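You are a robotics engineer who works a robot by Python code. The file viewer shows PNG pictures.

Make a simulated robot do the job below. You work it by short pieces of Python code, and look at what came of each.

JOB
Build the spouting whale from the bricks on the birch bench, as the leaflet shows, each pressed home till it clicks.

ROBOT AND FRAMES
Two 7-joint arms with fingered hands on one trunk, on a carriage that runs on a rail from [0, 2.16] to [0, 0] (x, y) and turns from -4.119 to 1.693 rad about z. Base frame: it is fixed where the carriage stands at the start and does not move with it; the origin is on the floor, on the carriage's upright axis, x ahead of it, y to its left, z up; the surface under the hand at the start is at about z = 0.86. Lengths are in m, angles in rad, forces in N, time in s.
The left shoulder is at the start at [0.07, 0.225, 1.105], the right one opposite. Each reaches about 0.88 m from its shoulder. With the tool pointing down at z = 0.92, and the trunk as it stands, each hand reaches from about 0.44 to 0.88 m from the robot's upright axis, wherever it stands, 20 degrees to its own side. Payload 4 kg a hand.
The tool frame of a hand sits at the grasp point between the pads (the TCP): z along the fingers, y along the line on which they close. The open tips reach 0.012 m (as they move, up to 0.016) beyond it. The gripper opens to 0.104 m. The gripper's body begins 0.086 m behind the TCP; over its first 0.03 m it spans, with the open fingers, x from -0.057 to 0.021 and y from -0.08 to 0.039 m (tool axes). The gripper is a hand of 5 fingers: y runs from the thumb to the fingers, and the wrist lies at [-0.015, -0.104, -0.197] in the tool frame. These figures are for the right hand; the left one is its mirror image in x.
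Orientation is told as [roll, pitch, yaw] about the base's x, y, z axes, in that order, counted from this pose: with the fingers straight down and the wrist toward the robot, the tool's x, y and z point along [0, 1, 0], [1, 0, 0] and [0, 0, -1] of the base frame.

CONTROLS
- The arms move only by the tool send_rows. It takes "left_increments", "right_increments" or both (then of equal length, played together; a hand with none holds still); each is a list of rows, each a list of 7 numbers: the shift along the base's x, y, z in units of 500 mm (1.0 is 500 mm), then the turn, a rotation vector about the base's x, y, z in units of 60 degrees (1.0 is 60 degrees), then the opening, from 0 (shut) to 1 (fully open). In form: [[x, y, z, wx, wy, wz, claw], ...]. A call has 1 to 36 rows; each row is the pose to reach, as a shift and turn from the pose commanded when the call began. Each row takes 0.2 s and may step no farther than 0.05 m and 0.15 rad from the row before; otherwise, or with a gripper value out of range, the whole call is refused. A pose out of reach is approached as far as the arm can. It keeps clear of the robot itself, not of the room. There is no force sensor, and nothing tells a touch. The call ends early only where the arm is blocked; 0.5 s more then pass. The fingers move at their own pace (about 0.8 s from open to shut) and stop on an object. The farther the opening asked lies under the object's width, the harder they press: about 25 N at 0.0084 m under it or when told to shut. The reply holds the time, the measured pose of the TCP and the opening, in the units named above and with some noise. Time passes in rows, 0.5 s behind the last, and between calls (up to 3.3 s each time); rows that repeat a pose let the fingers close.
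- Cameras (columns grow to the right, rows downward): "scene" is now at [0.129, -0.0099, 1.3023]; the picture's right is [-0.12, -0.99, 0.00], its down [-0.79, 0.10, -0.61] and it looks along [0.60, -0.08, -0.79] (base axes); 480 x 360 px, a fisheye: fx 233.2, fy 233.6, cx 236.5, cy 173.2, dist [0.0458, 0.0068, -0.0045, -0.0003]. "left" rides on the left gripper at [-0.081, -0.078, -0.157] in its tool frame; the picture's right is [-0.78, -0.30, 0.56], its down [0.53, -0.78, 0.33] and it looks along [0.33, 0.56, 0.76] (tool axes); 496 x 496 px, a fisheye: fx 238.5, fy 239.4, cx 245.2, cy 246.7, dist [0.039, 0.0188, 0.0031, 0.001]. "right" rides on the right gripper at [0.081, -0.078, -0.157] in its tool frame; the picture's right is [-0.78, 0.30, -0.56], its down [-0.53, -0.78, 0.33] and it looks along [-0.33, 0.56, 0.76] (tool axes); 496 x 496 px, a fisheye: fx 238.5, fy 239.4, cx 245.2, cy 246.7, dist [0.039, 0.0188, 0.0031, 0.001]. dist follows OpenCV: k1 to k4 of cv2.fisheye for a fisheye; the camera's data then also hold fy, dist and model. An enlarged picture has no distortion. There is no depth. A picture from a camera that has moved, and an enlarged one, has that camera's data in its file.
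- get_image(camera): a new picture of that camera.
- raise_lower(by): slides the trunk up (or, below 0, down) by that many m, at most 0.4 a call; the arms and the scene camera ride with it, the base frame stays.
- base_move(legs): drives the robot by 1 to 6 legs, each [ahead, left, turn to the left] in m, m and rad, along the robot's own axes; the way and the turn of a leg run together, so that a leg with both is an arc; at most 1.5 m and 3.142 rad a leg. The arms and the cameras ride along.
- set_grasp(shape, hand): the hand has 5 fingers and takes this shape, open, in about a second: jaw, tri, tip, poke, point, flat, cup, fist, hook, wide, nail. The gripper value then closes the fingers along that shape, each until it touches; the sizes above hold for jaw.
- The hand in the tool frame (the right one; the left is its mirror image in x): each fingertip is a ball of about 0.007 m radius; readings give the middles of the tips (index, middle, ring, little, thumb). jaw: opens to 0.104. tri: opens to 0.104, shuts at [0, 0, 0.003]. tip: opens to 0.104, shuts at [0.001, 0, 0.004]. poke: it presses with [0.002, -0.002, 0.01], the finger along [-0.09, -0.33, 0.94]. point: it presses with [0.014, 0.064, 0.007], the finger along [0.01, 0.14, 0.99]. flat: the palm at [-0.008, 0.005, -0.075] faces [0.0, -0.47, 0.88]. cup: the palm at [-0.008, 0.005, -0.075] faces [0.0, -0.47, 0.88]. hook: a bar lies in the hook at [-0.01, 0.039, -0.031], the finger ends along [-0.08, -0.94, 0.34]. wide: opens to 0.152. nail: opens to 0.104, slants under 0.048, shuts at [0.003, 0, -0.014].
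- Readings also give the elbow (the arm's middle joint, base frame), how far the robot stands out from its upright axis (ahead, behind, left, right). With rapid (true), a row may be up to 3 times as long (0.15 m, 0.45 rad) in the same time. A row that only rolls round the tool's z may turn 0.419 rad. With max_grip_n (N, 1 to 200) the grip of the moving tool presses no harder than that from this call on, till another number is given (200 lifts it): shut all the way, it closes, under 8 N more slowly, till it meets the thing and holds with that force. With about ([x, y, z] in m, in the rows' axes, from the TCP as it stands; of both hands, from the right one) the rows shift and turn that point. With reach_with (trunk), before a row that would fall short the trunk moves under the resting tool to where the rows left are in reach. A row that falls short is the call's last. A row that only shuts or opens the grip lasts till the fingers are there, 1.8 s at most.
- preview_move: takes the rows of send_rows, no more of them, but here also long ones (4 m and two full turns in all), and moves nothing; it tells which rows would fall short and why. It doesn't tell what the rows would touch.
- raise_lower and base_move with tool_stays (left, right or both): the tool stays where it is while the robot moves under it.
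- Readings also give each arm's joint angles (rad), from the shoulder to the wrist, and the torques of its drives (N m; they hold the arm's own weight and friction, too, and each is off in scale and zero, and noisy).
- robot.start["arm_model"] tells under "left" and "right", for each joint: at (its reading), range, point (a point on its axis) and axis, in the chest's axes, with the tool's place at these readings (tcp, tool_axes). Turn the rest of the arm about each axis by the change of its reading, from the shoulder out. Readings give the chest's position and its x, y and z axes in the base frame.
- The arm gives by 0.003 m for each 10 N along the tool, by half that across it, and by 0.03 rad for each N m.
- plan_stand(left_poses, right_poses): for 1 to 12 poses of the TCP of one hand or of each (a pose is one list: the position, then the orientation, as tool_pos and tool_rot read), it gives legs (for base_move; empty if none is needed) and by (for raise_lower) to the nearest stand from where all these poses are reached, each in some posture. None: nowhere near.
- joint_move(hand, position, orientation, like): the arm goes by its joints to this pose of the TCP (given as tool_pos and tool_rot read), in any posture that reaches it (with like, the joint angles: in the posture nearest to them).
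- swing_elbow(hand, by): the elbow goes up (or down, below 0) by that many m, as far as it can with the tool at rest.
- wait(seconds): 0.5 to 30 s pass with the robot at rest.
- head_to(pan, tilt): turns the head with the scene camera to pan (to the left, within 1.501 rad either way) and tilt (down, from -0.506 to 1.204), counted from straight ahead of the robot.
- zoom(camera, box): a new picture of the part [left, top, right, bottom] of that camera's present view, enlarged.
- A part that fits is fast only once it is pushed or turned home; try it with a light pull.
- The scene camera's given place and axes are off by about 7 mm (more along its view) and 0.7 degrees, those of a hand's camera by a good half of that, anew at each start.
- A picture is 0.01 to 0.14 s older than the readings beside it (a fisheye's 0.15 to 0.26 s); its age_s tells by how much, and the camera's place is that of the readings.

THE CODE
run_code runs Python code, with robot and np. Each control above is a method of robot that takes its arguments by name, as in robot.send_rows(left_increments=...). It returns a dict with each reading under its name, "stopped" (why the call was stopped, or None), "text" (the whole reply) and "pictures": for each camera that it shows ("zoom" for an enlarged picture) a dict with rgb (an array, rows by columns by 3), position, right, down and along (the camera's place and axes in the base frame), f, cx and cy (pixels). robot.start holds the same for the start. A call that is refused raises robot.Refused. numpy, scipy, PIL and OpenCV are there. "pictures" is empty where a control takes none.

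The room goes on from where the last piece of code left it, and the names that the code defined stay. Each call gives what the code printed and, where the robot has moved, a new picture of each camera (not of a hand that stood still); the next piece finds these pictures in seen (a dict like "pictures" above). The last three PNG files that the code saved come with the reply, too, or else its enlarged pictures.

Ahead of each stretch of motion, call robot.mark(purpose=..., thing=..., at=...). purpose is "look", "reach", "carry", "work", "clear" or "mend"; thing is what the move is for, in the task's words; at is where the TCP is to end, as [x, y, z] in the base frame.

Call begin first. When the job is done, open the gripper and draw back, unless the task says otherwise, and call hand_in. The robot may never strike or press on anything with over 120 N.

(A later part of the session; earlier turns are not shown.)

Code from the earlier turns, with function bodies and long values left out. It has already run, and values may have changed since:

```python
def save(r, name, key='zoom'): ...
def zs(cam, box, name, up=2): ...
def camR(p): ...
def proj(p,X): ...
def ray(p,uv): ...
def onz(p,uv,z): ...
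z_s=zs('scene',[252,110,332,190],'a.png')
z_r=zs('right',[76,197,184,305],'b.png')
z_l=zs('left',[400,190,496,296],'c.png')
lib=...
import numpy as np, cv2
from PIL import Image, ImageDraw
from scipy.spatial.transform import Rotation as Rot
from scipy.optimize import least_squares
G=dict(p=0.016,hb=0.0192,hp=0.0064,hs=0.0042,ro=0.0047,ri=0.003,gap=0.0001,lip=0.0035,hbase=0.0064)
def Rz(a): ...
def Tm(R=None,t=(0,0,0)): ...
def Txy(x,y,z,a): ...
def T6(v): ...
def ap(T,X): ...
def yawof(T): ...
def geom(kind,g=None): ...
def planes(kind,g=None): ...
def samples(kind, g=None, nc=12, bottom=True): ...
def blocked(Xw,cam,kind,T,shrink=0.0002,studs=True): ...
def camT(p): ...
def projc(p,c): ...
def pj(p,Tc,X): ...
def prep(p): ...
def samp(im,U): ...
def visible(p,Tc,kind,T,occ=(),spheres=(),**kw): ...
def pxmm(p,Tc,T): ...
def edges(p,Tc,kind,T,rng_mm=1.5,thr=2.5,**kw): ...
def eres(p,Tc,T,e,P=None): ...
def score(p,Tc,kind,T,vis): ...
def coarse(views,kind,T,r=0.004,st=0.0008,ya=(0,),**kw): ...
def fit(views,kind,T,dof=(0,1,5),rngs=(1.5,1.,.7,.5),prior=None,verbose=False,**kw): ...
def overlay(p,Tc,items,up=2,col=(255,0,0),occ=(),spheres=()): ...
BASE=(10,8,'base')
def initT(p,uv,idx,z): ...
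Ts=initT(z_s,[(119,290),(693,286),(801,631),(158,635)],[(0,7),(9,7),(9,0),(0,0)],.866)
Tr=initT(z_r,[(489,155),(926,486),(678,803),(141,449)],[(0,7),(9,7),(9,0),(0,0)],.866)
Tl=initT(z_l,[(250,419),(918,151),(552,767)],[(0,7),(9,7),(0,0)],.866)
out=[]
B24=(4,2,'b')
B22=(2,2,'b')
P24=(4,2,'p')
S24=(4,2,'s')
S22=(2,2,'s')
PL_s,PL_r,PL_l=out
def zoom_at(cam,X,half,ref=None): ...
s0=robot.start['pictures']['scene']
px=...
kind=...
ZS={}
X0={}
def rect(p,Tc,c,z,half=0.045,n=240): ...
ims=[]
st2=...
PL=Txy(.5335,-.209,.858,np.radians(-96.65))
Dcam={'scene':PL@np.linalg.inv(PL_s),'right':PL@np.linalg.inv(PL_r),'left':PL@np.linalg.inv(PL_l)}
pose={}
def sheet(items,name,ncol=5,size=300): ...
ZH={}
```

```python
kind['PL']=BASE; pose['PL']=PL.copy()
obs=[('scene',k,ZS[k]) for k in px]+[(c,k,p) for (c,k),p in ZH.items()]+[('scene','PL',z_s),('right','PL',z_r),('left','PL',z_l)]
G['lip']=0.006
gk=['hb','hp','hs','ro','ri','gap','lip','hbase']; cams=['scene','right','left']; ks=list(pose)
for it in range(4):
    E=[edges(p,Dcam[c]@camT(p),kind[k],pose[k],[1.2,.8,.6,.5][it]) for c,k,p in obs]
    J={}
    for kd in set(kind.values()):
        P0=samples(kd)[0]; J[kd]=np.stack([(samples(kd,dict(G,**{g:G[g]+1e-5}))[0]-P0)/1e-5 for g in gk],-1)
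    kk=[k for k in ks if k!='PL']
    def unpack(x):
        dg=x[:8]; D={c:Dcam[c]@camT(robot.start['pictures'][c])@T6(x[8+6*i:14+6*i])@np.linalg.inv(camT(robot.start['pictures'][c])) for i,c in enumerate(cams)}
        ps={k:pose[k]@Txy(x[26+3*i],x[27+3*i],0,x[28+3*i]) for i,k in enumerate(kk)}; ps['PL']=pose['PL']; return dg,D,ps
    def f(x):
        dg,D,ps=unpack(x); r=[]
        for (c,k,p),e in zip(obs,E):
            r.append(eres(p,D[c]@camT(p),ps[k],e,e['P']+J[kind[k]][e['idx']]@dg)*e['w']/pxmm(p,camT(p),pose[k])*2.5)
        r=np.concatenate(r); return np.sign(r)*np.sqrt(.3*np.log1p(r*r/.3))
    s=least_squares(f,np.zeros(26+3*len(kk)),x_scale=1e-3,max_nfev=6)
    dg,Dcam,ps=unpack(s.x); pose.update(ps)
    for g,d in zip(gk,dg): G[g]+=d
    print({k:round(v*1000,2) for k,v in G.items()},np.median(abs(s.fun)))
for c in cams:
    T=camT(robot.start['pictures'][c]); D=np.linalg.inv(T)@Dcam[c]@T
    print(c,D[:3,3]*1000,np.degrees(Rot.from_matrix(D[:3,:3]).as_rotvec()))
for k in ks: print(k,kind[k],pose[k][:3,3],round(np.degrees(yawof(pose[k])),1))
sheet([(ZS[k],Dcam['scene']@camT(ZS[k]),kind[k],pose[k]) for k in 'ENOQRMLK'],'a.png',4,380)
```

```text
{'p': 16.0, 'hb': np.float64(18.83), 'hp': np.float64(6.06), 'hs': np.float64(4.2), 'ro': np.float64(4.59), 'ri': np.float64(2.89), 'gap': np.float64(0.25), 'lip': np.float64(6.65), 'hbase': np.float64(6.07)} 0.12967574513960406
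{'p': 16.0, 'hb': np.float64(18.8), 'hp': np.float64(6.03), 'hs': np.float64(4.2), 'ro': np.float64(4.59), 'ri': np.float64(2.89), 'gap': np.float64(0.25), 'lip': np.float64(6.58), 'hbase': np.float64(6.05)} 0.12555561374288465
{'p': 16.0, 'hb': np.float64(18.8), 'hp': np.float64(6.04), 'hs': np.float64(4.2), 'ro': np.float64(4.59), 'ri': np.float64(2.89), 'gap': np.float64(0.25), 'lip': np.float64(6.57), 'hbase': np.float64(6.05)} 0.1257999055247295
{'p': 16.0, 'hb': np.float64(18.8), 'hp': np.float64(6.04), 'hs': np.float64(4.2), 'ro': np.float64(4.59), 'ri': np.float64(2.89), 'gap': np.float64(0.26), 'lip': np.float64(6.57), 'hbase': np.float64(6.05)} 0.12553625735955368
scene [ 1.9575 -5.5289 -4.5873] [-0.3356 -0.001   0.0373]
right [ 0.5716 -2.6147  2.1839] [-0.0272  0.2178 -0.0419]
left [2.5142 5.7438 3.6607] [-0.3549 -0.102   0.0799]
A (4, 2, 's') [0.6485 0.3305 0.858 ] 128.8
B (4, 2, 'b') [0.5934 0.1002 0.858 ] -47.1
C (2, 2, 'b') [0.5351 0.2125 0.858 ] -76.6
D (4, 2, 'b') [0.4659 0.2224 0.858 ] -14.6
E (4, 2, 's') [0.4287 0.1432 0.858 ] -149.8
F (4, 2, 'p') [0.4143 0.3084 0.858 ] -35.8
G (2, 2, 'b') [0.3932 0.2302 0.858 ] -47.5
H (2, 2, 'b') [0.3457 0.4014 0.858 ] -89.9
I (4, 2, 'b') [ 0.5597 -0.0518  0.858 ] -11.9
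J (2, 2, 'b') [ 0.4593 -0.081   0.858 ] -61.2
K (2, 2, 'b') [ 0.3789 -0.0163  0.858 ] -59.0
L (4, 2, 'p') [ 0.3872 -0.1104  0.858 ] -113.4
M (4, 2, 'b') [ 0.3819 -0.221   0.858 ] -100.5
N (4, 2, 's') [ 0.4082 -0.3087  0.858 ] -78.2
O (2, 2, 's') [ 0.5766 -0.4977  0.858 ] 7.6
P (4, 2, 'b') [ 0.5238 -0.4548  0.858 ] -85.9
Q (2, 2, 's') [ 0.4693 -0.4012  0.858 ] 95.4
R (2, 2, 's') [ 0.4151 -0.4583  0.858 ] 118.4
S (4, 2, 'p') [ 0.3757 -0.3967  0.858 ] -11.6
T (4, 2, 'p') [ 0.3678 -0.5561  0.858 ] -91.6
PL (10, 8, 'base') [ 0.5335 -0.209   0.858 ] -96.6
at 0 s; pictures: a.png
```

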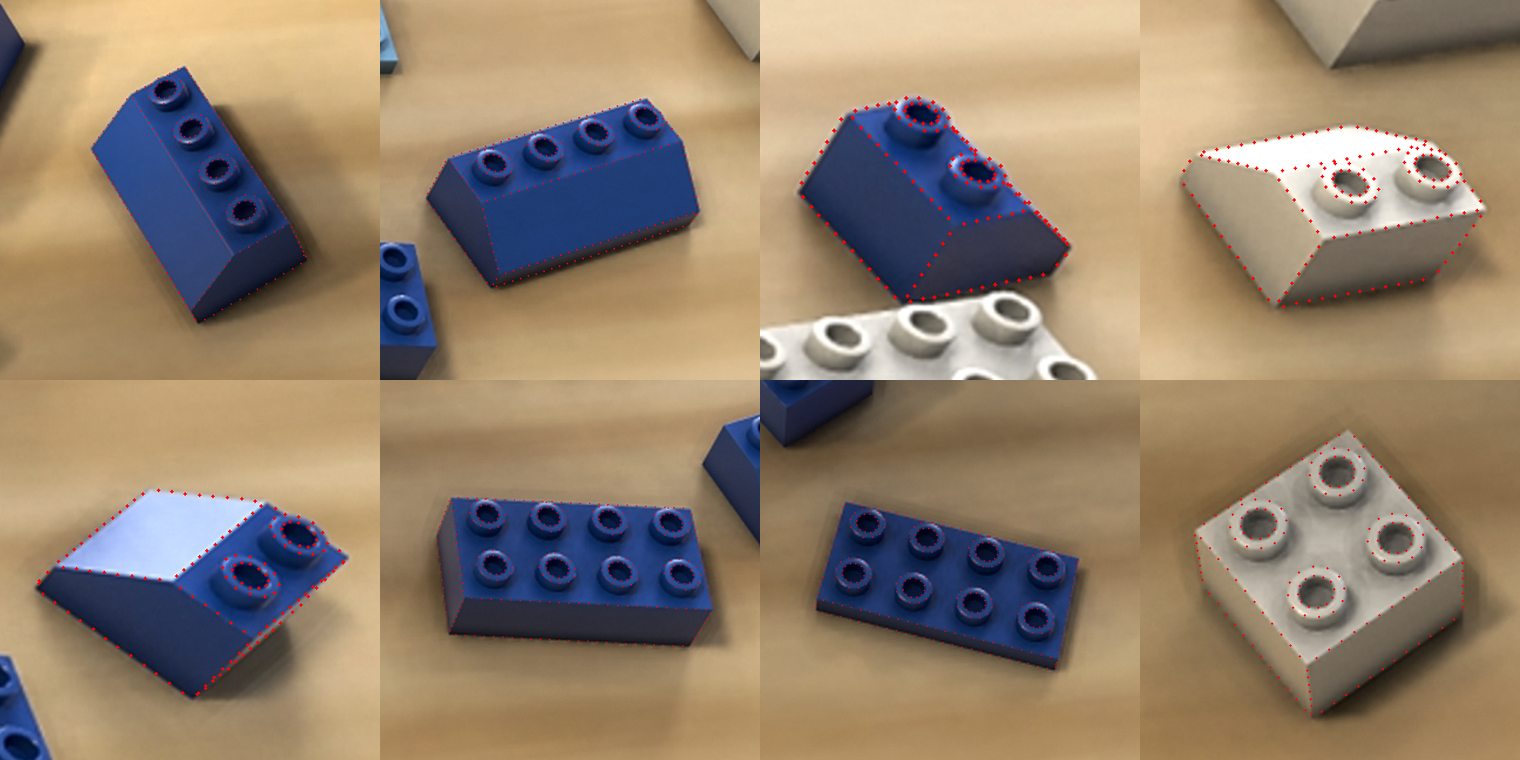

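```python
G.update(hb=0.0190,hp=0.0062,hbase=0.0062,lip=0.0064,hs=0.0042,ro=0.0046,ri=0.0029,gap=0.00025)
AM=robot.start['arm_model']
R0=np.array([[0,1,0],[1,0,0],[0,0,-1.]]).T
def Rtool(rpy): return Rot.from_euler('xyz',rpy).as_matrix()@R0
def rpyof(R): return Rot.from_matrix(R@R0.T).as_euler('xyz')
def fk(h,q,full=False):
    m=AM[h]; T=np.eye(4); pts=[];axs=[]
    for i in range(7):
        a=np.array(m['axis'][i]); a=a/np.linalg.norm(a); p=np.array(m['point'][i]); pts.append(ap(T,p)[0]); axs.append(T[:3,:3]@a)
        R=Rot.from_rotvec(a*(q[i]-m['at'][i])).as_matrix(); T=T@Tm(R,p-R@p)
    T=T@Tm(np.array(m['tool_axes']).T,m['tcp'])
    return (T,np.array(pts),np.array(axs)) if full else T
def ik(h,Tt,q0,chest,wm=0.02,n=150):
    rg=np.array(AM[h]['range']); q=np.array(q0,float); mid=rg.mean(1); hw=(rg[:,1]-rg[:,0])/2
    for it in range(n):
        T,pts,axs=fk(h,q,True); e=np.r_[Tt[:3,3]-chest-T[:3,3],.3*Rot.from_matrix(Tt[:3,:3]@T[:3,:3].T).as_rotvec()]
        J=np.vstack([np.cross(axs,T[:3,3]-pts).T,.3*axs.T]); Jp=J.T@np.linalg.inv(J@J.T+1e-4*np.eye(6))
        z=-((q-mid)/hw)**5*.3*(it<n-20)
        dq=Jp@e+(np.eye(7)-Jp@J)@z; dq*=min(1,.25/np.abs(dq).max()); q=np.clip(q+dq,rg[:,0],rg[:,1])
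    return q,np.linalg.norm(e),np.min(np.minimum(q-rg[:,0],rg[:,1]-q)),pts[3]+chest
qs={h:np.array(robot.start[h+'_joint angles']) for h in('left','right')}
def test(h,xyz,yaw,dz):
    q,e,m,el=ik(h,Tm(Rtool([0,0,np.radians(yaw)]),xyz),qs[h],np.array([0,0,1.105+dz]),n=60); return '  -- ' if e>.002 else '%5.2f'%m
cases=[('right','PL',-6.6,.875),('right','PL',-6.6,1.0),('right','PL',83.4,.875),('right','PL',-96.6,.875),('left','PL',-6.6,.875),('left','PL',-6.6,1.0),('left','PL',-96.6,.875),('left','PL',-96.6,1.0),
('left','A',-51.2),('left','B',-47),('left','B',43),('left','C',13.4),('left','C',-76.6),('left','D',-14.6),('left','E',30.2),('left','F',-35.8),('left','G',-47.5),('left','H',0),('left','H',-90),
('right','B',43),('right','B',-47),('right','C',13.4),('right','D',-14.6),('right','E',30.2),('right','A',-51.2),('right','F',-35.8),('right','G',42.5),('right','H',90),('right','H',0),
('right','I',-11.9),('left','I',-11.9),('right','J',28.8),('right','K',31),('left','K',-59),('right','L',66.6),('right','L',-23.4),('left','L',-113.4),('right','M',79.5),('left','M',-100.5),('right','N',-78.2),('left','N',-78.2),('right','O',7.6),('right','P',4.1),('right','P',94.1),('right','Q',95.4),('right','R',118.4),('right','R',-61.6),('right','S',-11.6),('right','T',-1.6),('right','T',88.4)]
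for c in cases:
    z=c[3] if len(c)>3 else .872
    print(c,[test(c[0],[*pose[c[1]][:2,3],z],c[2],dz) for dz in (0,.1,.2,.3)])
```

```text
('right', 'PL', -6.6, 0.875) [' 0.40', ' 0.34', ' 0.12', '  -- ']
('right', 'PL', -6.6, 1.0) [' 0.44', ' 0.39', ' 0.40', ' 0.17']
('right', 'PL', 83.4, 0.875) ['  -- ', '  -- ', '  -- ', '  -- ']
('right', 'PL', -96.6, 0.875) [' 0.25', ' 0.31', ' 0.37', ' 0.47']
('left', 'PL', -6.6, 0.875) [' 0.20', ' 0.19', ' 0.14', ' 0.02']
('left', 'PL', -6.6, 1.0) [' 0.19', ' 0.20', ' 0.19', ' 0.16']
('left', 'PL', -96.6, 0.875) [' 0.29', ' 0.26', ' 0.16', '  -- ']
('left', 'PL', -96.6, 1.0) [' 0.27', ' 0.29', ' 0.27', ' 0.20']
('left', 'A', -51.2) [' 0.75', ' 0.88', ' 0.90', ' 0.40']
('left', 'B', -47) [' 0.81', ' 0.89', ' 0.98', ' 0.87']
('left', 'B', 43) [' 0.35', ' 0.33', ' 0.38', ' 0.58']
('left', 'C', 13.4) [' 0.41', ' 0.49', ' 0.67', ' 0.93']
('left', 'C', -76.6) [' 0.73', ' 0.85', ' 0.96', ' 1.04']
('left', 'D', -14.6) [' 0.20', ' 0.29', ' 0.48', ' 0.75']
('left', 'E', 30.2) [' 0.16', ' 0.19', ' 0.25', ' 0.49']
('left', 'F', -35.8) [' 0.23', ' 0.33', ' 0.51', ' 0.78']
('left', 'G', -47.5) [' 0.13', ' 0.23', ' 0.42', ' 0.69']
('left', 'H', 0) [' 0.05', ' 0.16', ' 0.36', ' 0.64']
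('left', 'H', -90) [' 0.57', ' 0.65', ' 0.78', ' 0.96']
('right', 'B', 43) [' 0.54', ' 0.56', ' 0.49', ' 0.37']
('right', 'B', -47) [' 0.15', ' 0.12', ' 0.04', '  -- ']
('right', 'C', 13.4) [' 0.20', ' 0.17', ' 0.12', ' 0.01']
('right', 'D', -14.6) [' 0.00', '  -- ', '  -- ', '  -- ']
('right', 'E', 30.2) [' 0.46', ' 0.43', ' 0.21', ' 0.03']
('right', 'A', -51.2) ['  -- ', '  -- ', '  -- ', '  -- ']
('right', 'F', -35.8) ['  -- ', '  -- ', '  -- ', '  -- ']
('right', 'G', 42.5) [' 0.25', ' 0.24', ' 0.23', ' 0.10']
('right', 'H', 90) ['  -- ', '  -- ', '  -- ', '  -- ']
('right', 'H', 0) ['  -- ', '  -- ', '  -- ', '  -- ']
('right', 'I', -11.9) [' 0.63', ' 0.50', ' 0.32', ' 0.20']
('left', 'I', -11.9) [' 0.62', ' 0.66', ' 0.61', ' 0.52']
('right', 'J', 28.8) [' 0.25', ' 0.33', ' 0.11', '  -- ']
('right', 'K', 31) [' 0.09', ' 0.19', '  -- ', '  -- ']
('left', 'K', -59) [' 0.21', ' 0.30', ' 0.49', ' 0.76']
('right', 'L', 66.6) [' 0.02', ' 0.17', ' 0.30', ' 0.29']
('right', 'L', -23.4) [' 0.06', ' 0.16', ' 0.22', ' 0.06']
('left', 'L', -113.4) [' 0.65', ' 0.64', ' 0.61', ' 0.54']
('right', 'M', 79.5) ['  -- ', '  -- ', '  -- ', '  -- ']
('left', 'M', -100.5) [' 0.37', ' 0.37', ' 0.35', ' 0.27']
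('right', 'N', -78.2) [' 0.17', ' 0.23', ' 0.34', ' 0.38']
('left', 'N', -78.2) [' 0.13', ' 0.13', ' 0.10', '  -- ']
('right', 'O', 7.6) ['  -- ', '  -- ', '  -- ', '  -- ']
('right', 'P', 4.1) [' 0.20', ' 0.29', ' 0.46', ' 0.51']
('right', 'P', 94.1) ['  -- ', '  -- ', '  -- ', '  -- ']
('right', 'Q', 95.4) ['  -- ', '  -- ', '  -- ', '  -- ']
('right', 'R', 118.4) ['  -- ', '  -- ', '  -- ', '  -- ']
('right', 'R', -61.6) [' 0.26', ' 0.35', ' 0.17', ' 0.06']
('right', 'S', -11.6) [' 0.06', ' 0.17', '  -- ', '  -- ']
('right', 'T', -1.6) ['  -- ', ' 0.60', ' 0.43', ' 0.45']
('right', 'T', 88.4) ['  -- ', '  -- ', '  -- ', '  -- ']
at 0 s; pictures: none, as the robot has not moved
```

```python
a=zs('right',[170,180,400,410],'a.png')
b=zs('scene',[350,0,470,120],'b.png')
c=zs('scene',[90,0,180,90],'c.png')
```

```text
1.67 times; it has an f, cx and cy of its own
1.09 times; it has an f, cx and cy of its own
3.15 times; it has an f, cx and cy of its own
at 0 s; pictures: a.png, b.png, c.png
```

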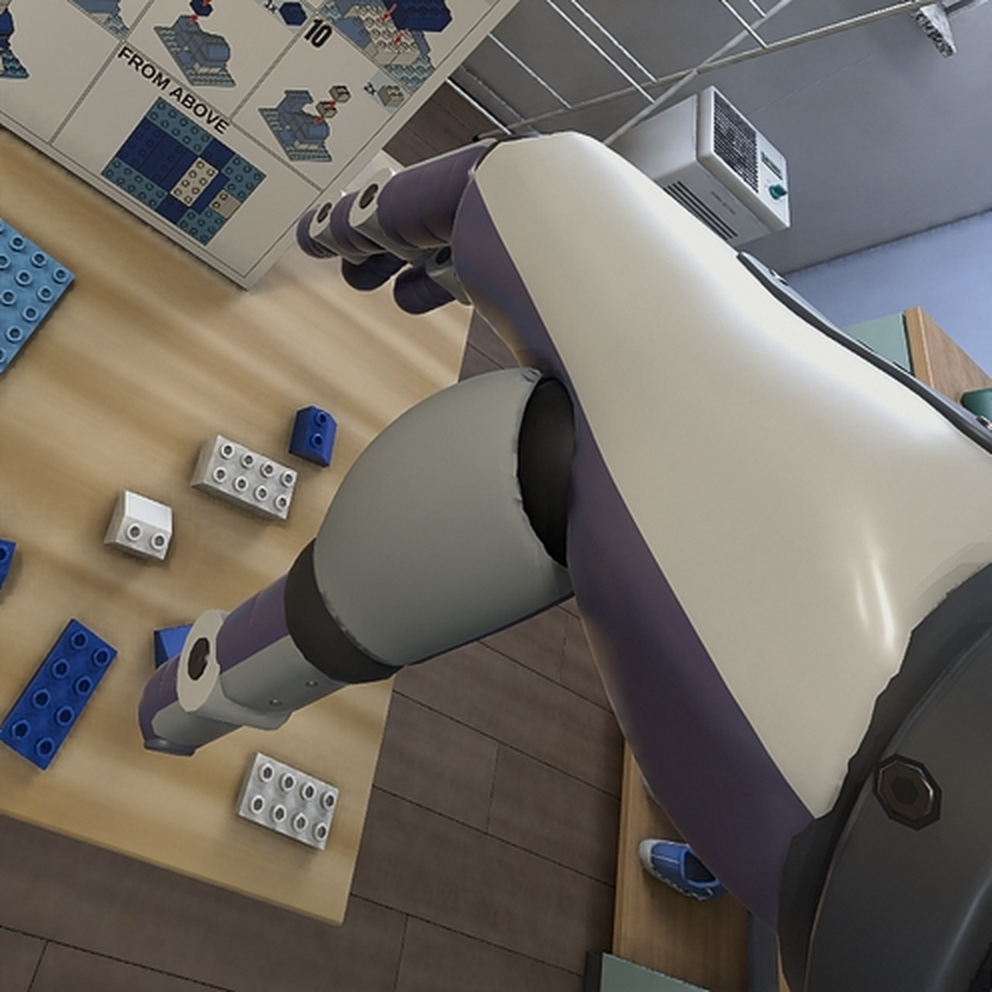

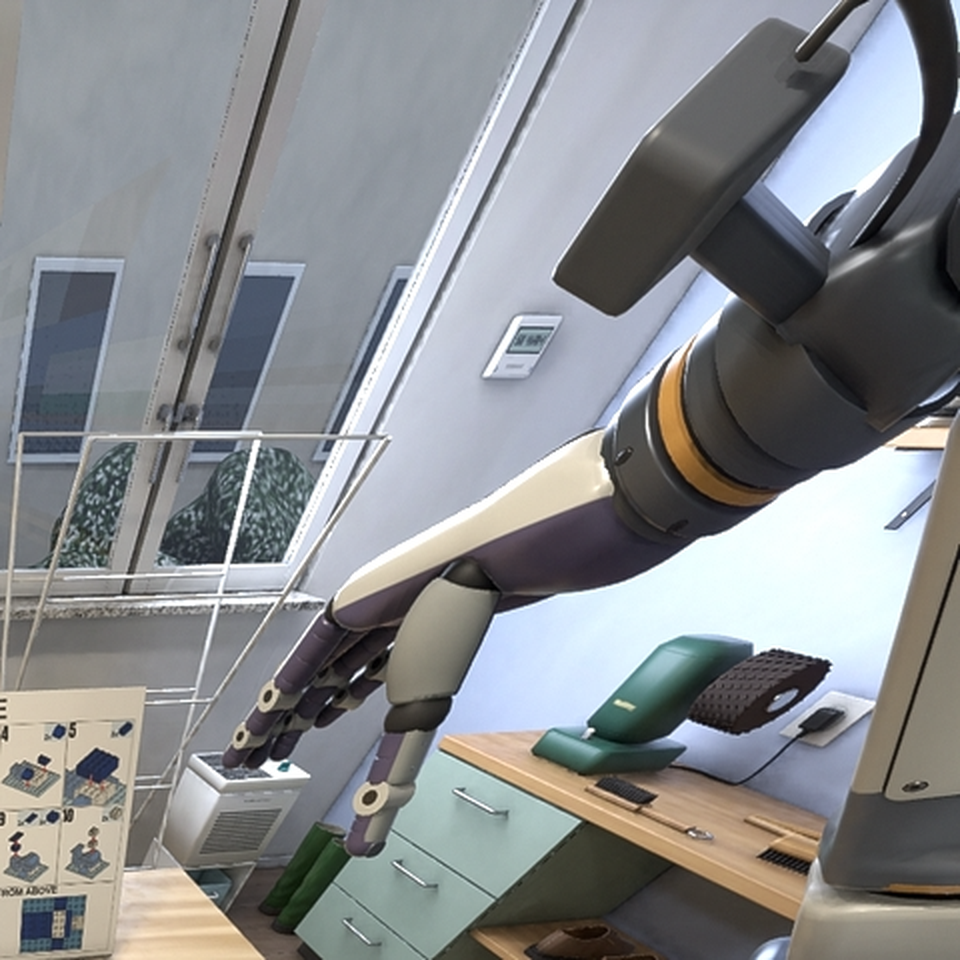

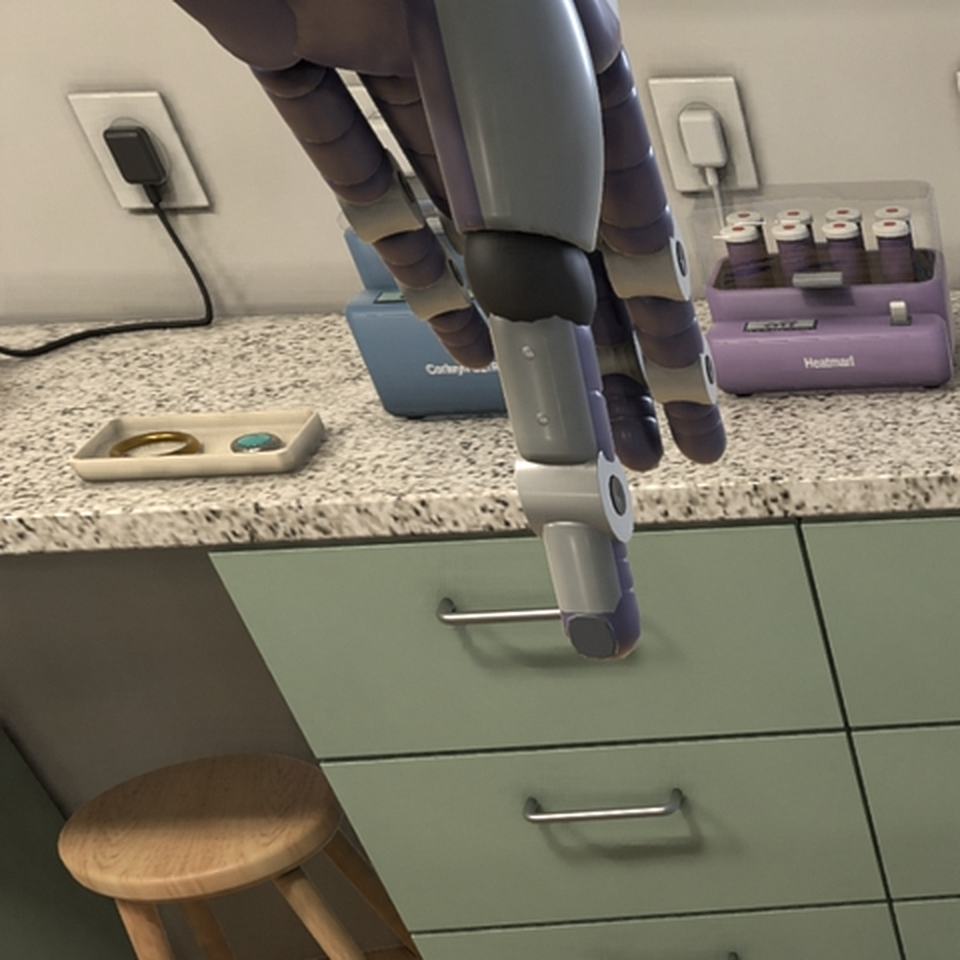

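```python
def corr(p,cam):
    Tc=Dcam[cam]@camT(p); return dict(p,position=Tc[:3,3],right=Tc[:3,0],down=Tc[:3,1],along=Tc[:3,2])
def tri(lst):
    A=np.zeros((3,3));b=np.zeros(3)
    for p,uv in lst:
        d=ray(p,uv)[0]; M=np.eye(3)-np.outer(d,d); A+=M;b+=M@p['position']
    return np.linalg.solve(A,b)
sp={c:corr(robot.start['pictures'][c],c) for c in cams}
print('TL',tri([(sp['scene'],(197,18)),(sp['right'],(154,29)),(sp['left'],(260,117))]))
print('TR',tri([(sp['scene'],(340,20)),(sp['right'],(319,159))]))
print('BL',tri([(sp['scene'],(207,123)),(sp['right'],(85,155)),(sp['left'],(351,248))]))
print('BR',tri([(sp['scene'],(336,117)),(sp['right'],(228,254))]))
print('bench corner',onz(sp['scene'],[(438,196),(300,220),(100,245),(358,84)],.858))
qflip=qs['right'].copy(); qflip[4]+=np.pi; qflip[5]*=-1; qflip[6]+=np.pi; print(qflip)
def test2(h,xyz,yaw,dz,q0):
    best=None
    for y0 in (0,):
        q=q0.copy()
        for s in np.linspace(0,1,5):
            q,e,m,el=ik(h,Tm(Rtool([0,0,np.radians(yaw*s)]),np.array(xyz)*s+(1-s)*np.array([.53,-.2,.95])),q,np.array([0,0,1.105+dz]),n=40)
    return ('  -- ' if e>.002 else '%5.2f'%m),q
for c in cases:
    if c[0]!='right' or c[1] in 'ACDEFGH': continue
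    z=c[3] if len(c)>3 else .872
    rr=[test2(c[0],[*pose[c[1]][:2,3],z],c[2],dz,q0) for q0 in (qs['right'],qflip) for dz in (0,.1,.2)]
    print(c,[r[0] for r in rr],np.round(rr[1][1],1),np.round(rr[4][1],1))
```

```text
TL [0.7999 0.0086 1.1269]
TR [ 0.7805 -0.4007  1.134 ]
BL [0.6566 0.0071 0.8633]
BR [ 0.6538 -0.4038  0.8584]
bench corner [[ 0.3167 -0.6138  0.858 ]
 [ 0.326  -0.1755  0.858 ]
 [ 0.3113  0.2674  0.858 ]
 [ 0.8626 -0.6083  0.858 ]]
[ 1.644   1.103  -0.675   2.035   1.5026 -2.011   0.8046]
('right', 'PL', -6.6, 0.875) [' 0.40', ' 0.34', ' 0.13', ' 0.40', ' 0.48', ' 0.65'] [ 1.3  0.9 -1.7  2.  -2.5  1.2 -1.7] [ 1.   0.9 -1.3  2.   0.6 -1.3  1.3]
('right', 'PL', -6.6, 1.0) [' 0.44', ' 0.39', ' 0.40', ' 0.44', ' 0.39', ' 0.45'] [ 1.6  1.  -1.7  2.1 -2.2  1.3 -1.8] [ 1.4  1.  -1.4  2.1  0.9 -1.4  1.3]
('right', 'PL', 83.4, 0.875) ['  -- ', '  -- ', '  -- ', ' 0.73', ' 0.84', ' 0.94'] [ 0.9  0.8 -0.9  1.5 -1.5  1.3 -3. ] [ 0.9  0.9 -1.1  1.6  1.7 -1.2 -1. ]
('right', 'PL', -96.6, 0.875) [' 0.25', ' 0.31', ' 0.37', ' 0.22', ' 0.19', ' 0.08'] [ 1.6  0.4 -2.1  1.6 -1.7  1.7 -0.3] [ 1.5  0.5 -1.9  1.6  1.3 -1.8  2.8]
('right', 'B', 43) [' 0.54', ' 0.56', ' 0.49', ' 0.61', ' 0.58', ' 0.52'] [ 1.5  0.2 -1.9  1.4 -2.   0.7 -2.4] [ 1.1  0.2 -1.4  1.4  0.9 -1.   0.5]
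('right', 'B', -47) [' 0.15', ' 0.12', ' 0.04', ' 0.17', ' 0.16', ' 0.06'] [ 1.5 -0.3 -1.9  1.  -2.   1.6 -1. ] [ 1.3 -0.2 -1.7  1.   0.8 -1.7  2. ]
('right', 'I', -11.9) [' 0.63', ' 0.50', ' 0.32', ' 0.49', ' 0.48', ' 0.57'] [ 1.5  0.4 -1.9  1.8 -2.4  1.3 -1.3] [ 1.2  0.4 -1.5  1.8  0.6 -1.5  1.6]
('right', 'J', 28.8) [' 0.25', ' 0.34', ' 0.10', ' 0.25', ' 0.34', ' 0.52'] [ 1.2  0.8 -1.7  2.2 -2.5  1.1 -2. ] [ 1.   0.8 -1.3  2.2  0.6 -1.2  0.9]
('right', 'K', 31) [' 0.09', ' 0.19', '  -- ', ' 0.09', ' 0.19', ' 0.39'] [ 1.3  0.6 -1.8  2.3 -2.7  1.3 -1.8] [ 1.   0.6 -1.5  2.3  0.4 -1.4  1.1]
('right', 'L', 66.6) [' 0.03', ' 0.17', ' 0.30', ' 0.16', ' 0.26', ' 0.45'] [ 1.5  1.  -2.   2.3 -2.1  0.6 -2.8] [ 0.9  1.  -1.3  2.3  1.1 -0.9  0. ]
('right', 'L', -23.4) [' 0.06', ' 0.16', ' 0.22', ' 0.06', ' 0.13', ' 0.22'] [ 1.6  0.4 -2.2  2.4 -2.4  1.6 -0.7] [ 1.2  0.6 -1.8  2.4  0.6 -1.9  2.2]
('right', 'M', 79.5) ['  -- ', '  -- ', '  -- ', ' 0.28', ' 0.37', ' 0.55'] [ 1.1  1.3 -1.5  2.1 -1.5  0.8 -3. ] [ 0.8  1.3 -1.1  2.1  1.6 -0.9 -0.7]
('right', 'N', -78.2) [' 0.17', ' 0.23', ' 0.34', ' 0.10', ' 0.08', ' 0.07'] [ 1.6  0.9 -2.1  2.2 -2.2  1.8 -0.4] [ 1.3  1.  -1.7  2.2  0.9 -1.9  2.6]
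('right', 'O', 7.6) ['  -- ', '  -- ', '  -- ', ' 0.99', ' 1.07', ' 1.22'] [ 1.2  1.3 -1.5  1.4 -1.6  0.6 -3. ] [ 0.8  1.3 -1.1  1.4  1.4 -0.7 -0. ]
('right', 'P', 4.1) [' 0.20', ' 0.30', ' 0.47', ' 0.68', ' 0.76', ' 0.93'] [ 1.1  1.4 -1.5  1.8 -2.   0.6 -2.7] [ 0.8  1.4 -1.1  1.8  1.2 -0.7  0.4]
('right', 'P', 94.1) ['  -- ', '  -- ', '  -- ', ' 0.32', ' 0.41', ' 0.48'] [ 1.2  0.6 -0.8  0.2 -1.6  1.7 -3. ] [ 1.   1.  -1.   1.   1.9 -1.6 -1.8]
('right', 'Q', 95.4) ['  -- ', '  -- ', '  -- ', ' 0.46', ' 0.58', ' 0.65'] [ 0.7  0.9 -0.5  1.2 -1.5  1.7 -3. ] [ 0.8  1.2 -0.9  1.4  2.  -1.4 -1.6]
('right', 'R', 118.4) ['  -- ', '  -- ', '  -- ', ' 0.21', ' 0.35', ' 0.44'] [ 0.7  0.9 -0.6  1.1 -1.6  1.9 -3. ] [ 0.9  1.3 -1.1  1.4  2.  -1.7 -2. ]
('right', 'R', -61.6) [' 0.26', ' 0.35', ' 0.18', ' 0.26', ' 0.35', ' 0.54'] [ 1.   1.5 -1.4  2.2 -2.5  1.4 -1.2] [ 0.8  1.5 -1.2  2.2  0.6 -1.5  1.9]
('right', 'S', -11.6) [' 0.06', ' 0.17', '  -- ', ' 0.06', ' 0.17', ' 0.37'] [ 0.8  1.7 -1.4  2.3 -2.7  0.8 -1.7] [ 0.6  1.7 -1.2  2.3  0.4 -0.8  1.4]
('right', 'T', -1.6) ['  -- ', ' 0.60', ' 0.41', ' 0.53', ' 0.61', ' 0.78'] [ 0.1  2.  -1.   1.9 -2.2  0.  -2.3] [ 0.2  1.9 -1.1  1.9  1.5 -0.1  0.3]
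('right', 'T', 88.4) ['  -- ', '  -- ', '  -- ', ' 0.41', ' 0.58', ' 0.60'] [ 0.6  1.2 -0.5  1.  -1.3  1.7 -3. ] [ 0.7  1.5 -1.1  1.3  2.3 -1.4 -2. ]
at 0 s; pictures: none, as the robot has not moved
```

```python
ch=np.array([0,0,1.205])
def leaf_dist(X):
    X=np.atleast_2d(X); A=np.array([.655,.008,.858]); u=np.array([0,-1,0.]); v=np.array([.13,0,.272]); Lv=np.linalg.norm(v); v=v/Lv
    a=np.clip((X-A)@u,0,.412); b=np.clip((X-A)@v,0,Lv); return np.linalg.norm(X-(A+a[:,None]*u+b[:,None]*v),axis=1)
for tgt in ([.5,-.455,1.0],[.524,-.455,.96]):
    q1,e,m,el=ik('right',Tm(Rtool([0,0,np.radians(4.1)]),tgt),qflip,ch); print(q1,e,m,el)
    for s in np.linspace(0,1,11):
        T=fk('right',qs['right']*(1-s)+q1*s); T[:3,3]+=ch
        X=ap(T,[[0,0,0],[0,.07,.01],[0,-.07,.01],[.081,-.078,-.157],[-.05,.06,0]]); print(round(s,1),X[0],leaf_dist(X).min().round(3))
r=robot.get_image(camera='right'); print(r['text']); print(r['pictures']['right']['position'],r['pictures']['right']['along'])
r=robot.get_image(camera='right'); print(r['text']); print(r['pictures']['right']['position'],r['pictures']['right']['along'])
```

```text
[ 0.8399  1.5768 -0.8664  1.9147  1.3649 -0.926   0.3376] 2.9902098360088014e-16 0.598521025289974 [ 0.0885 -0.5651  1.2058]
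0.0 [ 0.4284 -0.313   1.2731] 0.316
0.1 [ 0.42   -0.2389  1.262 ] 0.317
0.2 [ 0.4024 -0.1799  1.2875] 0.344
0.3 [ 0.4015 -0.1534  1.3421] 0.375
0.4 [ 0.4338 -0.1678  1.3996] 0.389
0.5 [ 0.4966 -0.2191  1.4272] 0.348
0.6 [ 0.5685 -0.2925  1.4018] 0.31
0.7 [ 0.6197 -0.3677  1.3216] 0.249
0.8 [ 0.6269 -0.4257  1.2067] 0.153
0.9 [ 0.5834 -0.4551  1.0891] 0.117
1.0 [ 0.5   -0.455  1.   ] 0.141
[ 0.7922  1.4775 -0.8829  1.8287  1.284  -0.8827  0.3369] 1.1929990517083513e-15 0.6845213578111402 [ 0.1124 -0.5621  1.181 ]
0.0 [ 0.4284 -0.313   1.2731] 0.316
0.1 [ 0.4233 -0.2384  1.2605] 0.313
0.2 [ 0.4097 -0.1789  1.2838] 0.336
0.3 [ 0.413  -0.1517  1.3353] 0.361
0.4 [ 0.4493 -0.165   1.3887] 0.37
0.5 [ 0.5155 -0.215   1.4116] 0.324
0.6 [ 0.5898 -0.2874  1.3814] 0.283
0.7 [ 0.6426 -0.3622  1.2966] 0.215
0.8 [ 0.6508 -0.421   1.1771] 0.116
0.9 [ 0.6076 -0.4525  1.0547] 0.081
1.0 [ 0.524 -0.455  0.96 ] 0.105
taken
[ 0.3521 -0.2315  1.3301] [ 0.5553 -0.3344 -0.7615]
taken
[ 0.3521 -0.2315  1.3301] [ 0.5553 -0.3344 -0.7615]
at 0 s; pictures: none, as the robot has not moved
```

```python
LOG=[]
def note(r,tag=''):
    global last
    last=r; LOG.append((tag,{k:v for k,v in r.items() if k!='pictures'})); return r
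def meas(h,r=None):
    r=r or last; return Tm(Rtool(r[h+'_tool_rot']),r[h+'_tool_pos'])
robot.mark(purpose='reach',thing='white 2x4 brick',at=[.524,-.455,.96])
r=note(robot.raise_lower(by=0.1))
r=note(robot.set_grasp(shape='tri',hand='right')); print(r['text'])
try:
    r=note(robot.joint_move(hand='right',position=[.524,-.455,.96],orientation=[0,0,float(np.radians(4.1))],like=[float(x) for x in q1])); print(r['text'])
except robot.Refused as e: print('refused',e)
```

```text
time_s: 2.7
left_tool_pos: [0.5541, 0.0965, 1.2764]
left_tool_rot: [0.0, -0.001, -0.001]
left_gripper_width: 0.1037
left_shape: jaw
left_fingertips: [[-0.0063, 0.0579, 0.0036], [0.0108, 0.0589, 0.0044], [0.0288, 0.0597, -0.0003], [0.043, 0.0572, -0.0191], [0.0007, -0.0592, 0.0019]]
left_joint angles: [1.712, 0.401, -0.902, 1.642, 1.094, -2.011, 0.974]
left_joint torques: [16.15, -1.91, 6.06, -0.66, -0.6, 0.3, -0.1]
left_elbow: [0.3849, 0.3432, 1.2612]
right_tool_pos: [0.4287, -0.3127, 1.2733]
right_tool_rot: [0.0, 0.002, -0.001]
right_gripper_width: 0.102
right_shape: tri
right_fingertips: [[0.0074, 0.0579, 0.0036], [-0.0088, 0.0592, 0.0046], [-0.0252, -0.0066, -0.0534], [-0.0363, -0.0092, -0.0568], [-0.0001, -0.0598, 0.0017]]
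right_joint angles: [1.641, 1.101, -0.67, 2.035, -1.641, 2.012, -2.339]
right_joint torques: [11.57, -0.66, 4.32, -2.12, -0.55, -0.61, 0.08]
right_elbow: [0.2327, -0.5241, 1.2308]
trunk travel left (down, up): [-0.7, 0.24]
robot x, y, heading: [0.0014, -0.0023, -0.0]
stands out: [0.631, 0.228, 2.38, 0.602]
chest position: [-0.001, -0.0, 1.2057]
chest axes: [[1.0, 0.0, 0.0001], [0.0, 1.0, 0.0], [-0.0001, 0.0, 1.0]]
head pan, tilt: [-0.126, 0.916]
time_s: 7.4
left_tool_pos: [0.5542, 0.0966, 1.2765]
left_tool_rot: [0.0, -0.001, -0.001]
left_gripper_width: 0.1037
left_shape: jaw
left_fingertips: [[-0.0063, 0.0579, 0.0036], [0.0108, 0.0589, 0.0044], [0.0288, 0.0597, -0.0003], [0.043, 0.0572, -0.0191], [0.0007, -0.0592, 0.0019]]
left_joint angles: [1.712, 0.403, -0.902, 1.642, 1.094, -2.011, 0.974]
left_joint torques: [15.79, -2.72, 5.85, -1.37, -0.59, 0.39, -0.01]
left_elbow: [0.3849, 0.3432, 1.2612]
right_tool_pos: [0.5225, -0.4562, 0.9596]
right_tool_rot: [-0.002, 0.002, 0.073]
right_gripper_width: 0.102
right_shape: tri
right_fingertips: [[0.0074, 0.0579, 0.0036], [-0.0088, 0.0592, 0.0046], [-0.0247, -0.0068, -0.0548], [-0.0353, -0.0091, -0.0614], [-0.0001, -0.0598, 0.0017]]
right_joint angles: [0.787, 1.478, -0.88, 1.827, 1.286, -0.881, 0.332]
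right_joint torques: [10.08, 10.74, 7.73, 0.26, -0.19, 0.74, 0.06]
right_elbow: [0.1137, -0.5615, 1.1813]
trunk travel left (down, up): [-0.7, 0.24]
robot x, y, heading: [0.0014, -0.0023, -0.0]
stands out: [0.631, 0.228, 2.38, 0.625]
chest position: [-0.001, 0.0001, 1.2059]
chest axes: [[1.0, 0.0, 0.0001], [0.0, 1.0, -0.0001], [-0.0001, 0.0001, 1.0]]
head pan, tilt: [-0.126, 0.916]
at 7 s; pictures: scene, right, left
```

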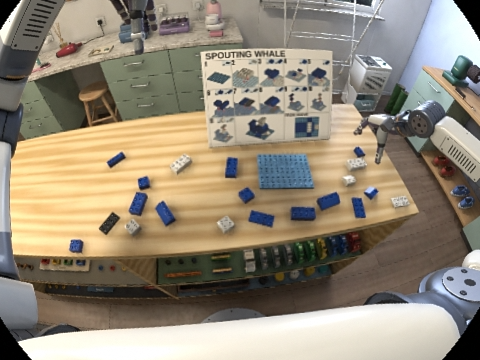

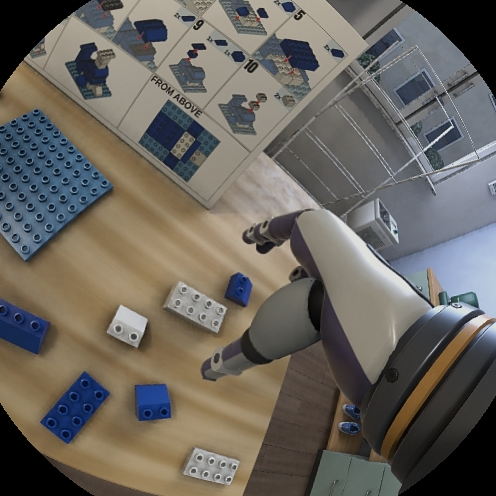

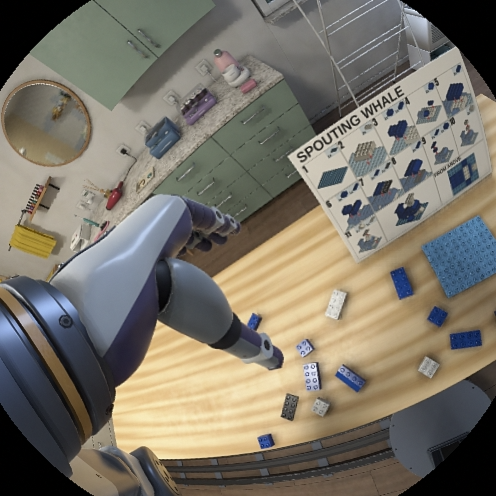

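```python
lib2=r'''
def v6(T): return np.r_[T[:3,3],Rot.from_matrix(T[:3,:3]).as_rotvec()]
def s6(T):
    v=v6(T); return 't(mm) %s r(deg) %s'%(np.round(v[:3]*1000,2),np.round(np.degrees(v[3:]),2))
inv=np.linalg.inv
def cur(cam):
    return robot.get_image(camera=cam)['pictures'][cam]
def zoomX(cam,full,Tc,X,minhalf=20,pad=4):
    u=pj(full,Tc,X); H,W=full['rgb'].shape[:2]
    lo=u.min(0)-pad; hi=u.max(0)+pad; c=(lo+hi)/2; half=max(minhalf,int(np.ceil((hi-lo).max()/2))); half=min(half,110)
    l=int(round(np.clip(c[0]-half,0,W-2*half))); t=int(round(np.clip(c[1]-half,0,H-2*half)))
    return robot.zoom(camera=cam,box=[l,t,l+2*half,t+2*half])['pictures']['zoom']
def corners(kd,T):
    a,b,h,prof,st=geom(kd); return ap(T,[(x,y,z) for x in(-a,a) for y in(-b,b) for z in(0,h+.004)])
def handsph(h,Tt,r):
    tips=np.array(r[h+'_fingertips']); sx=1 if h=='right' else -1; S=[]
    kn=np.array([(.012,.035,-.075),(-.011,.035,-.078),(-.03,.03,-.075),(-.048,.025,-.072),(.012,-.045,-.085)])*[sx,1,1]
    for i,(t,k) in enumerate(zip(tips,kn)):
        mid=(t+k)/2+np.array([0,.008 if i<4 else -.008,0])*(1 if abs(t[1])<.045 else .3)
        for s in np.linspace(0,1,12):
            c=(1-s)**2*t+2*s*(1-s)*(2*mid-(t+k)/2)+s*s*k
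            S.append((ap(Tt,c)[0],(.0085+.004*s) if i<4 else (.0095+.012*s*s)))
    for c in [(-.01,.0,-.11),(-.015,-.04,-.13),(-.015,-.07,-.17)]: S.append((ap(Tt,np.array(c)*[sx,1,1])[0],.038))
    return S
def inview(full,Tc,X,maxang=62):
    c=ap(inv(Tc),X); ang=np.degrees(np.arccos(c[:,2]/np.linalg.norm(c,axis=1))); u=projc(full,c); H,W=full['rgb'].shape[:2]
    return (ang<maxang)&(u[:,0]>0)&(u[:,0]<W)&(u[:,1]>0)&(u[:,1]<H)
def fitcam(items,Tc,rngs=(2.5,1.5,1.,.6,.5),spheres=(),centre=None,co=0.004):
    # items: (picture, kind, T, occluders)
    c=centre if centre is not None else np.mean([T[:3,3] for p,k,T,o in items],0); C=Tm(None,c)
    if co:
        vs=[visible(p,Tc,k,T,occ=o,spheres=spheres) for p,k,T,o in items]; best=(-9,None)
        for dx in np.arange(-co,co+1e-9,.001):
            for dy in np.arange(-co,co+1e-9,.001):
                T2=Tm(None,(dx,dy,0))@Tc; s=sum(score(p,T2,k,T,v)*np.sqrt(len(v[0])) for (p,k,T,o),v in zip(items,vs) if len(v[0]))
                if s>best[0]: best=(s,T2)
        Tc=best[1]
    for rg in rngs:
        es=[edges(p,Tc,k,T,rg,occ=o,spheres=spheres) for p,k,T,o in items]
        def f(x):
            T2=C@T6(x)@inv(C)@Tc
            r=np.concatenate([eres(p,T2,T,e)*e['w']/pxmm(p,Tc,T)*3 for (p,k,T,o),e in zip(items,es) if e is not None])
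            return np.r_[np.sign(r)*np.sqrt(.3*np.log1p(r*r/.3)),x/np.array([.01]*3+[.02]*3)]
        s=least_squares(f,np.zeros(6),x_scale=[1e-3]*3+[1e-2]*3,max_nfev=20); Tc=C@T6(s.x)@inv(C)@Tc
    info=[None if e is None or len(e['w'])==0 else (len(e['w']),round(float(np.median(abs(eres(p,Tc,T,e))))/pxmm(p,Tc,T),2)) for (p,k,T,o),e in zip(items,es)]
    return Tc,info
def occl(k,skip=()):
    return [(kind[j],pose[j]) for j in pose if j!=k and j not in skip and j!='PL' and np.linalg.norm(pose[j][:2,3]-pose[k][:2,3])<.13]
def locate(cam,Tc0,full,keys=None,n=6,spheres=(),skip=(),**kw):
    if keys is None:
        ks=[k for k in pose if k not in skip and inview(full,Tc0,pose[k][:3,3],58)[0]]
        ks.sort(key=lambda k:np.linalg.norm(pose[k][:3,3]-Tc0[:3,3])); keys=ks[:n]
    items=[(zoomX(cam,full,Tc0,corners(kind[k],pose[k]),pad=8),kind[k],pose[k],occl(k,skip)) for k in keys]
    Tc,info=fitcam(items,Tc0,spheres=spheres,**kw)
    return Tc,dict(zip(keys,info)),dict(zip(keys,items))
'''
open('lib2.py','w').write(lib2); exec(lib2)
Dm={c:inv(camT(robot.start['pictures'][c]))@Dcam[c]@camT(robot.start['pictures'][c]) for c in cams}
CAL={c:[(camT(robot.start['pictures'][c]),Dcam[c]@camT(robot.start['pictures'][c]))] for c in cams}
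MT={h:[inv(meas(h,robot.start))@camT(robot.start['pictures'][h])] for h in('left','right')}
for c in cams:
    full=cur(c); Tn=camT(full); Tc0=Tn@Dm[c]
    sph=handsph(c,meas(c),last) if c!='scene' else handsph('right',meas('right'),last)
    Tc,info,items=locate(c,Tc0,full,spheres=sph,keys=None if c=='right' else ['PL','B','D','K','M','I','J'] if c=='scene' else ['PL','B','D','K','I','J'],n=8)
    print(c,s6(inv(Tn)@Tc),'| was',s6(Dm[c]),info); CAL[c].append((Tn,Tc))
    if c!='scene': MT[c].append(inv(meas(c))@Tn); print([s6(m) for m in MT[c]])
    if c=='right':
        sheet([(p,Tc,k,T) for p,k,T,o in items.values()],'a.png',4); TcR=Tc; fullR=full
```

```text
scene t(mm) [ 2.62 -6.42 -4.57] r(deg) [-0.39 -0.04  0.06] | was t(mm) [ 1.96 -5.53 -4.59] r(deg) [-0.34 -0.    0.04] {'PL': (2243, np.float64(0.08)), 'B': (294, np.float64(0.09)), 'D': (303, np.float64(0.07)), 'K': (188, np.float64(0.05)), 'M': (324, np.float64(0.07)), 'I': (313, np.float64(0.11)), 'J': (189, np.float64(0.09))}
right t(mm) [ 1.13 -4.03  2.73] r(deg) [0.29 0.45 0.09] | was t(mm) [ 0.57 -2.61  2.18] r(deg) [-0.03  0.22 -0.04] {'Q': (152, np.float64(0.08)), 'S': (309, np.float64(0.08)), 'N': (196, np.float64(0.08)), 'R': (147, np.float64(0.06)), 'P': (324, np.float64(0.05)), 'O': (152, np.float64(0.1)), 'T': (306, np.float64(0.05)), 'PL': (2122, np.float64(0.14))}
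['t(mm) [  80.42  -77.3  -157.25] r(deg) [-38.63  38.61 143.57]', 't(mm) [  81.66  -77.84 -156.41] r(deg) [-38.56  38.31 143.63]']
left t(mm) [1.55 3.59 4.54] r(deg) [-0.52  0.01  0.15] | was t(mm) [2.51 5.74 3.66] r(deg) [-0.35 -0.1   0.08] {'PL': (2146, np.float64(0.06)), 'B': (306, np.float64(0.06)), 'D': (250, np.float64(0.12)), 'K': (190, np.float64(0.08)), 'I': (322, np.float64(0.07)), 'J': (189, np.float64(0.1))}
['t(mm) [ -82.38  -77.46 -158.68] r(deg) [ -38.52  -38.37 -143.7 ]', 't(mm) [ -82.08  -77.66 -156.78] r(deg) [ -38.56  -38.49 -143.66]']
at 7 s; pictures: a.png
```

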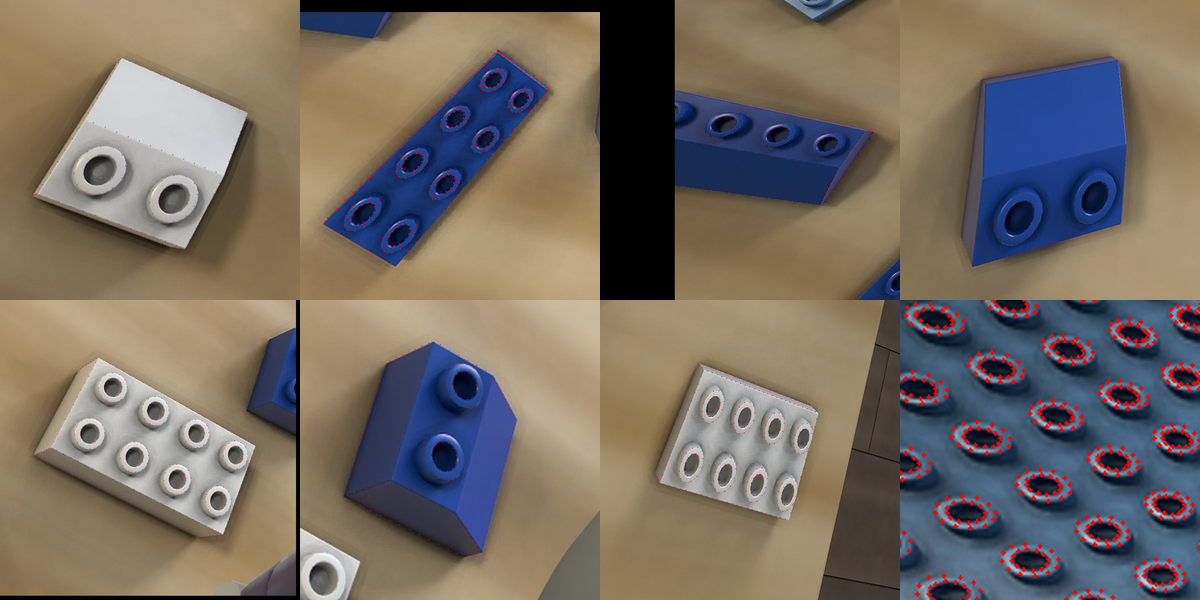

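```python
Dm['scene']=inv(CAL['scene'][-1][0])@CAL['scene'][-1][1]
def tipview(cam,Tc,X,name,rad=.007,up=2,extra=None,minhalf=30):
    full=cur(cam); p=zoomX(cam,full,Tc,X if extra is None else np.vstack([X,extra]),pad=14,minhalf=minhalf)
    im=Image.fromarray(p['rgb']); im=im.resize((im.width*up,im.height*up),Image.BICUBIC); d=ImageDraw.Draw(im)
    for x in X:
        v=x-Tc[:3,3]; v/=np.linalg.norm(v); e=np.cross(v,[0,0,1]); e/=np.linalg.norm(e); e2=np.cross(v,e)
        t=np.linspace(0,2*np.pi,30); u=(pj(p,Tc,x+rad*(np.cos(t)[:,None]*e+np.sin(t)[:,None]*e2))+.5)*up
        for q in u: d.ellipse([q[0]-1,q[1]-1,q[0]+1,q[1]+1],fill=(0,255,0))
    im.save(name); return p
X=ap(meas('right'),np.array(last['right_fingertips'])[[0,1,4]])
pa=tipview('scene',CAL['scene'][-1][1],X,'a.png')
pb=tipview('right',TcR,X[:2],'b.png')
pc=tipview('right',TcR,X[2:],'c.png')
```

```text
at 7 s; pictures: a.png, b.png, c.png
```

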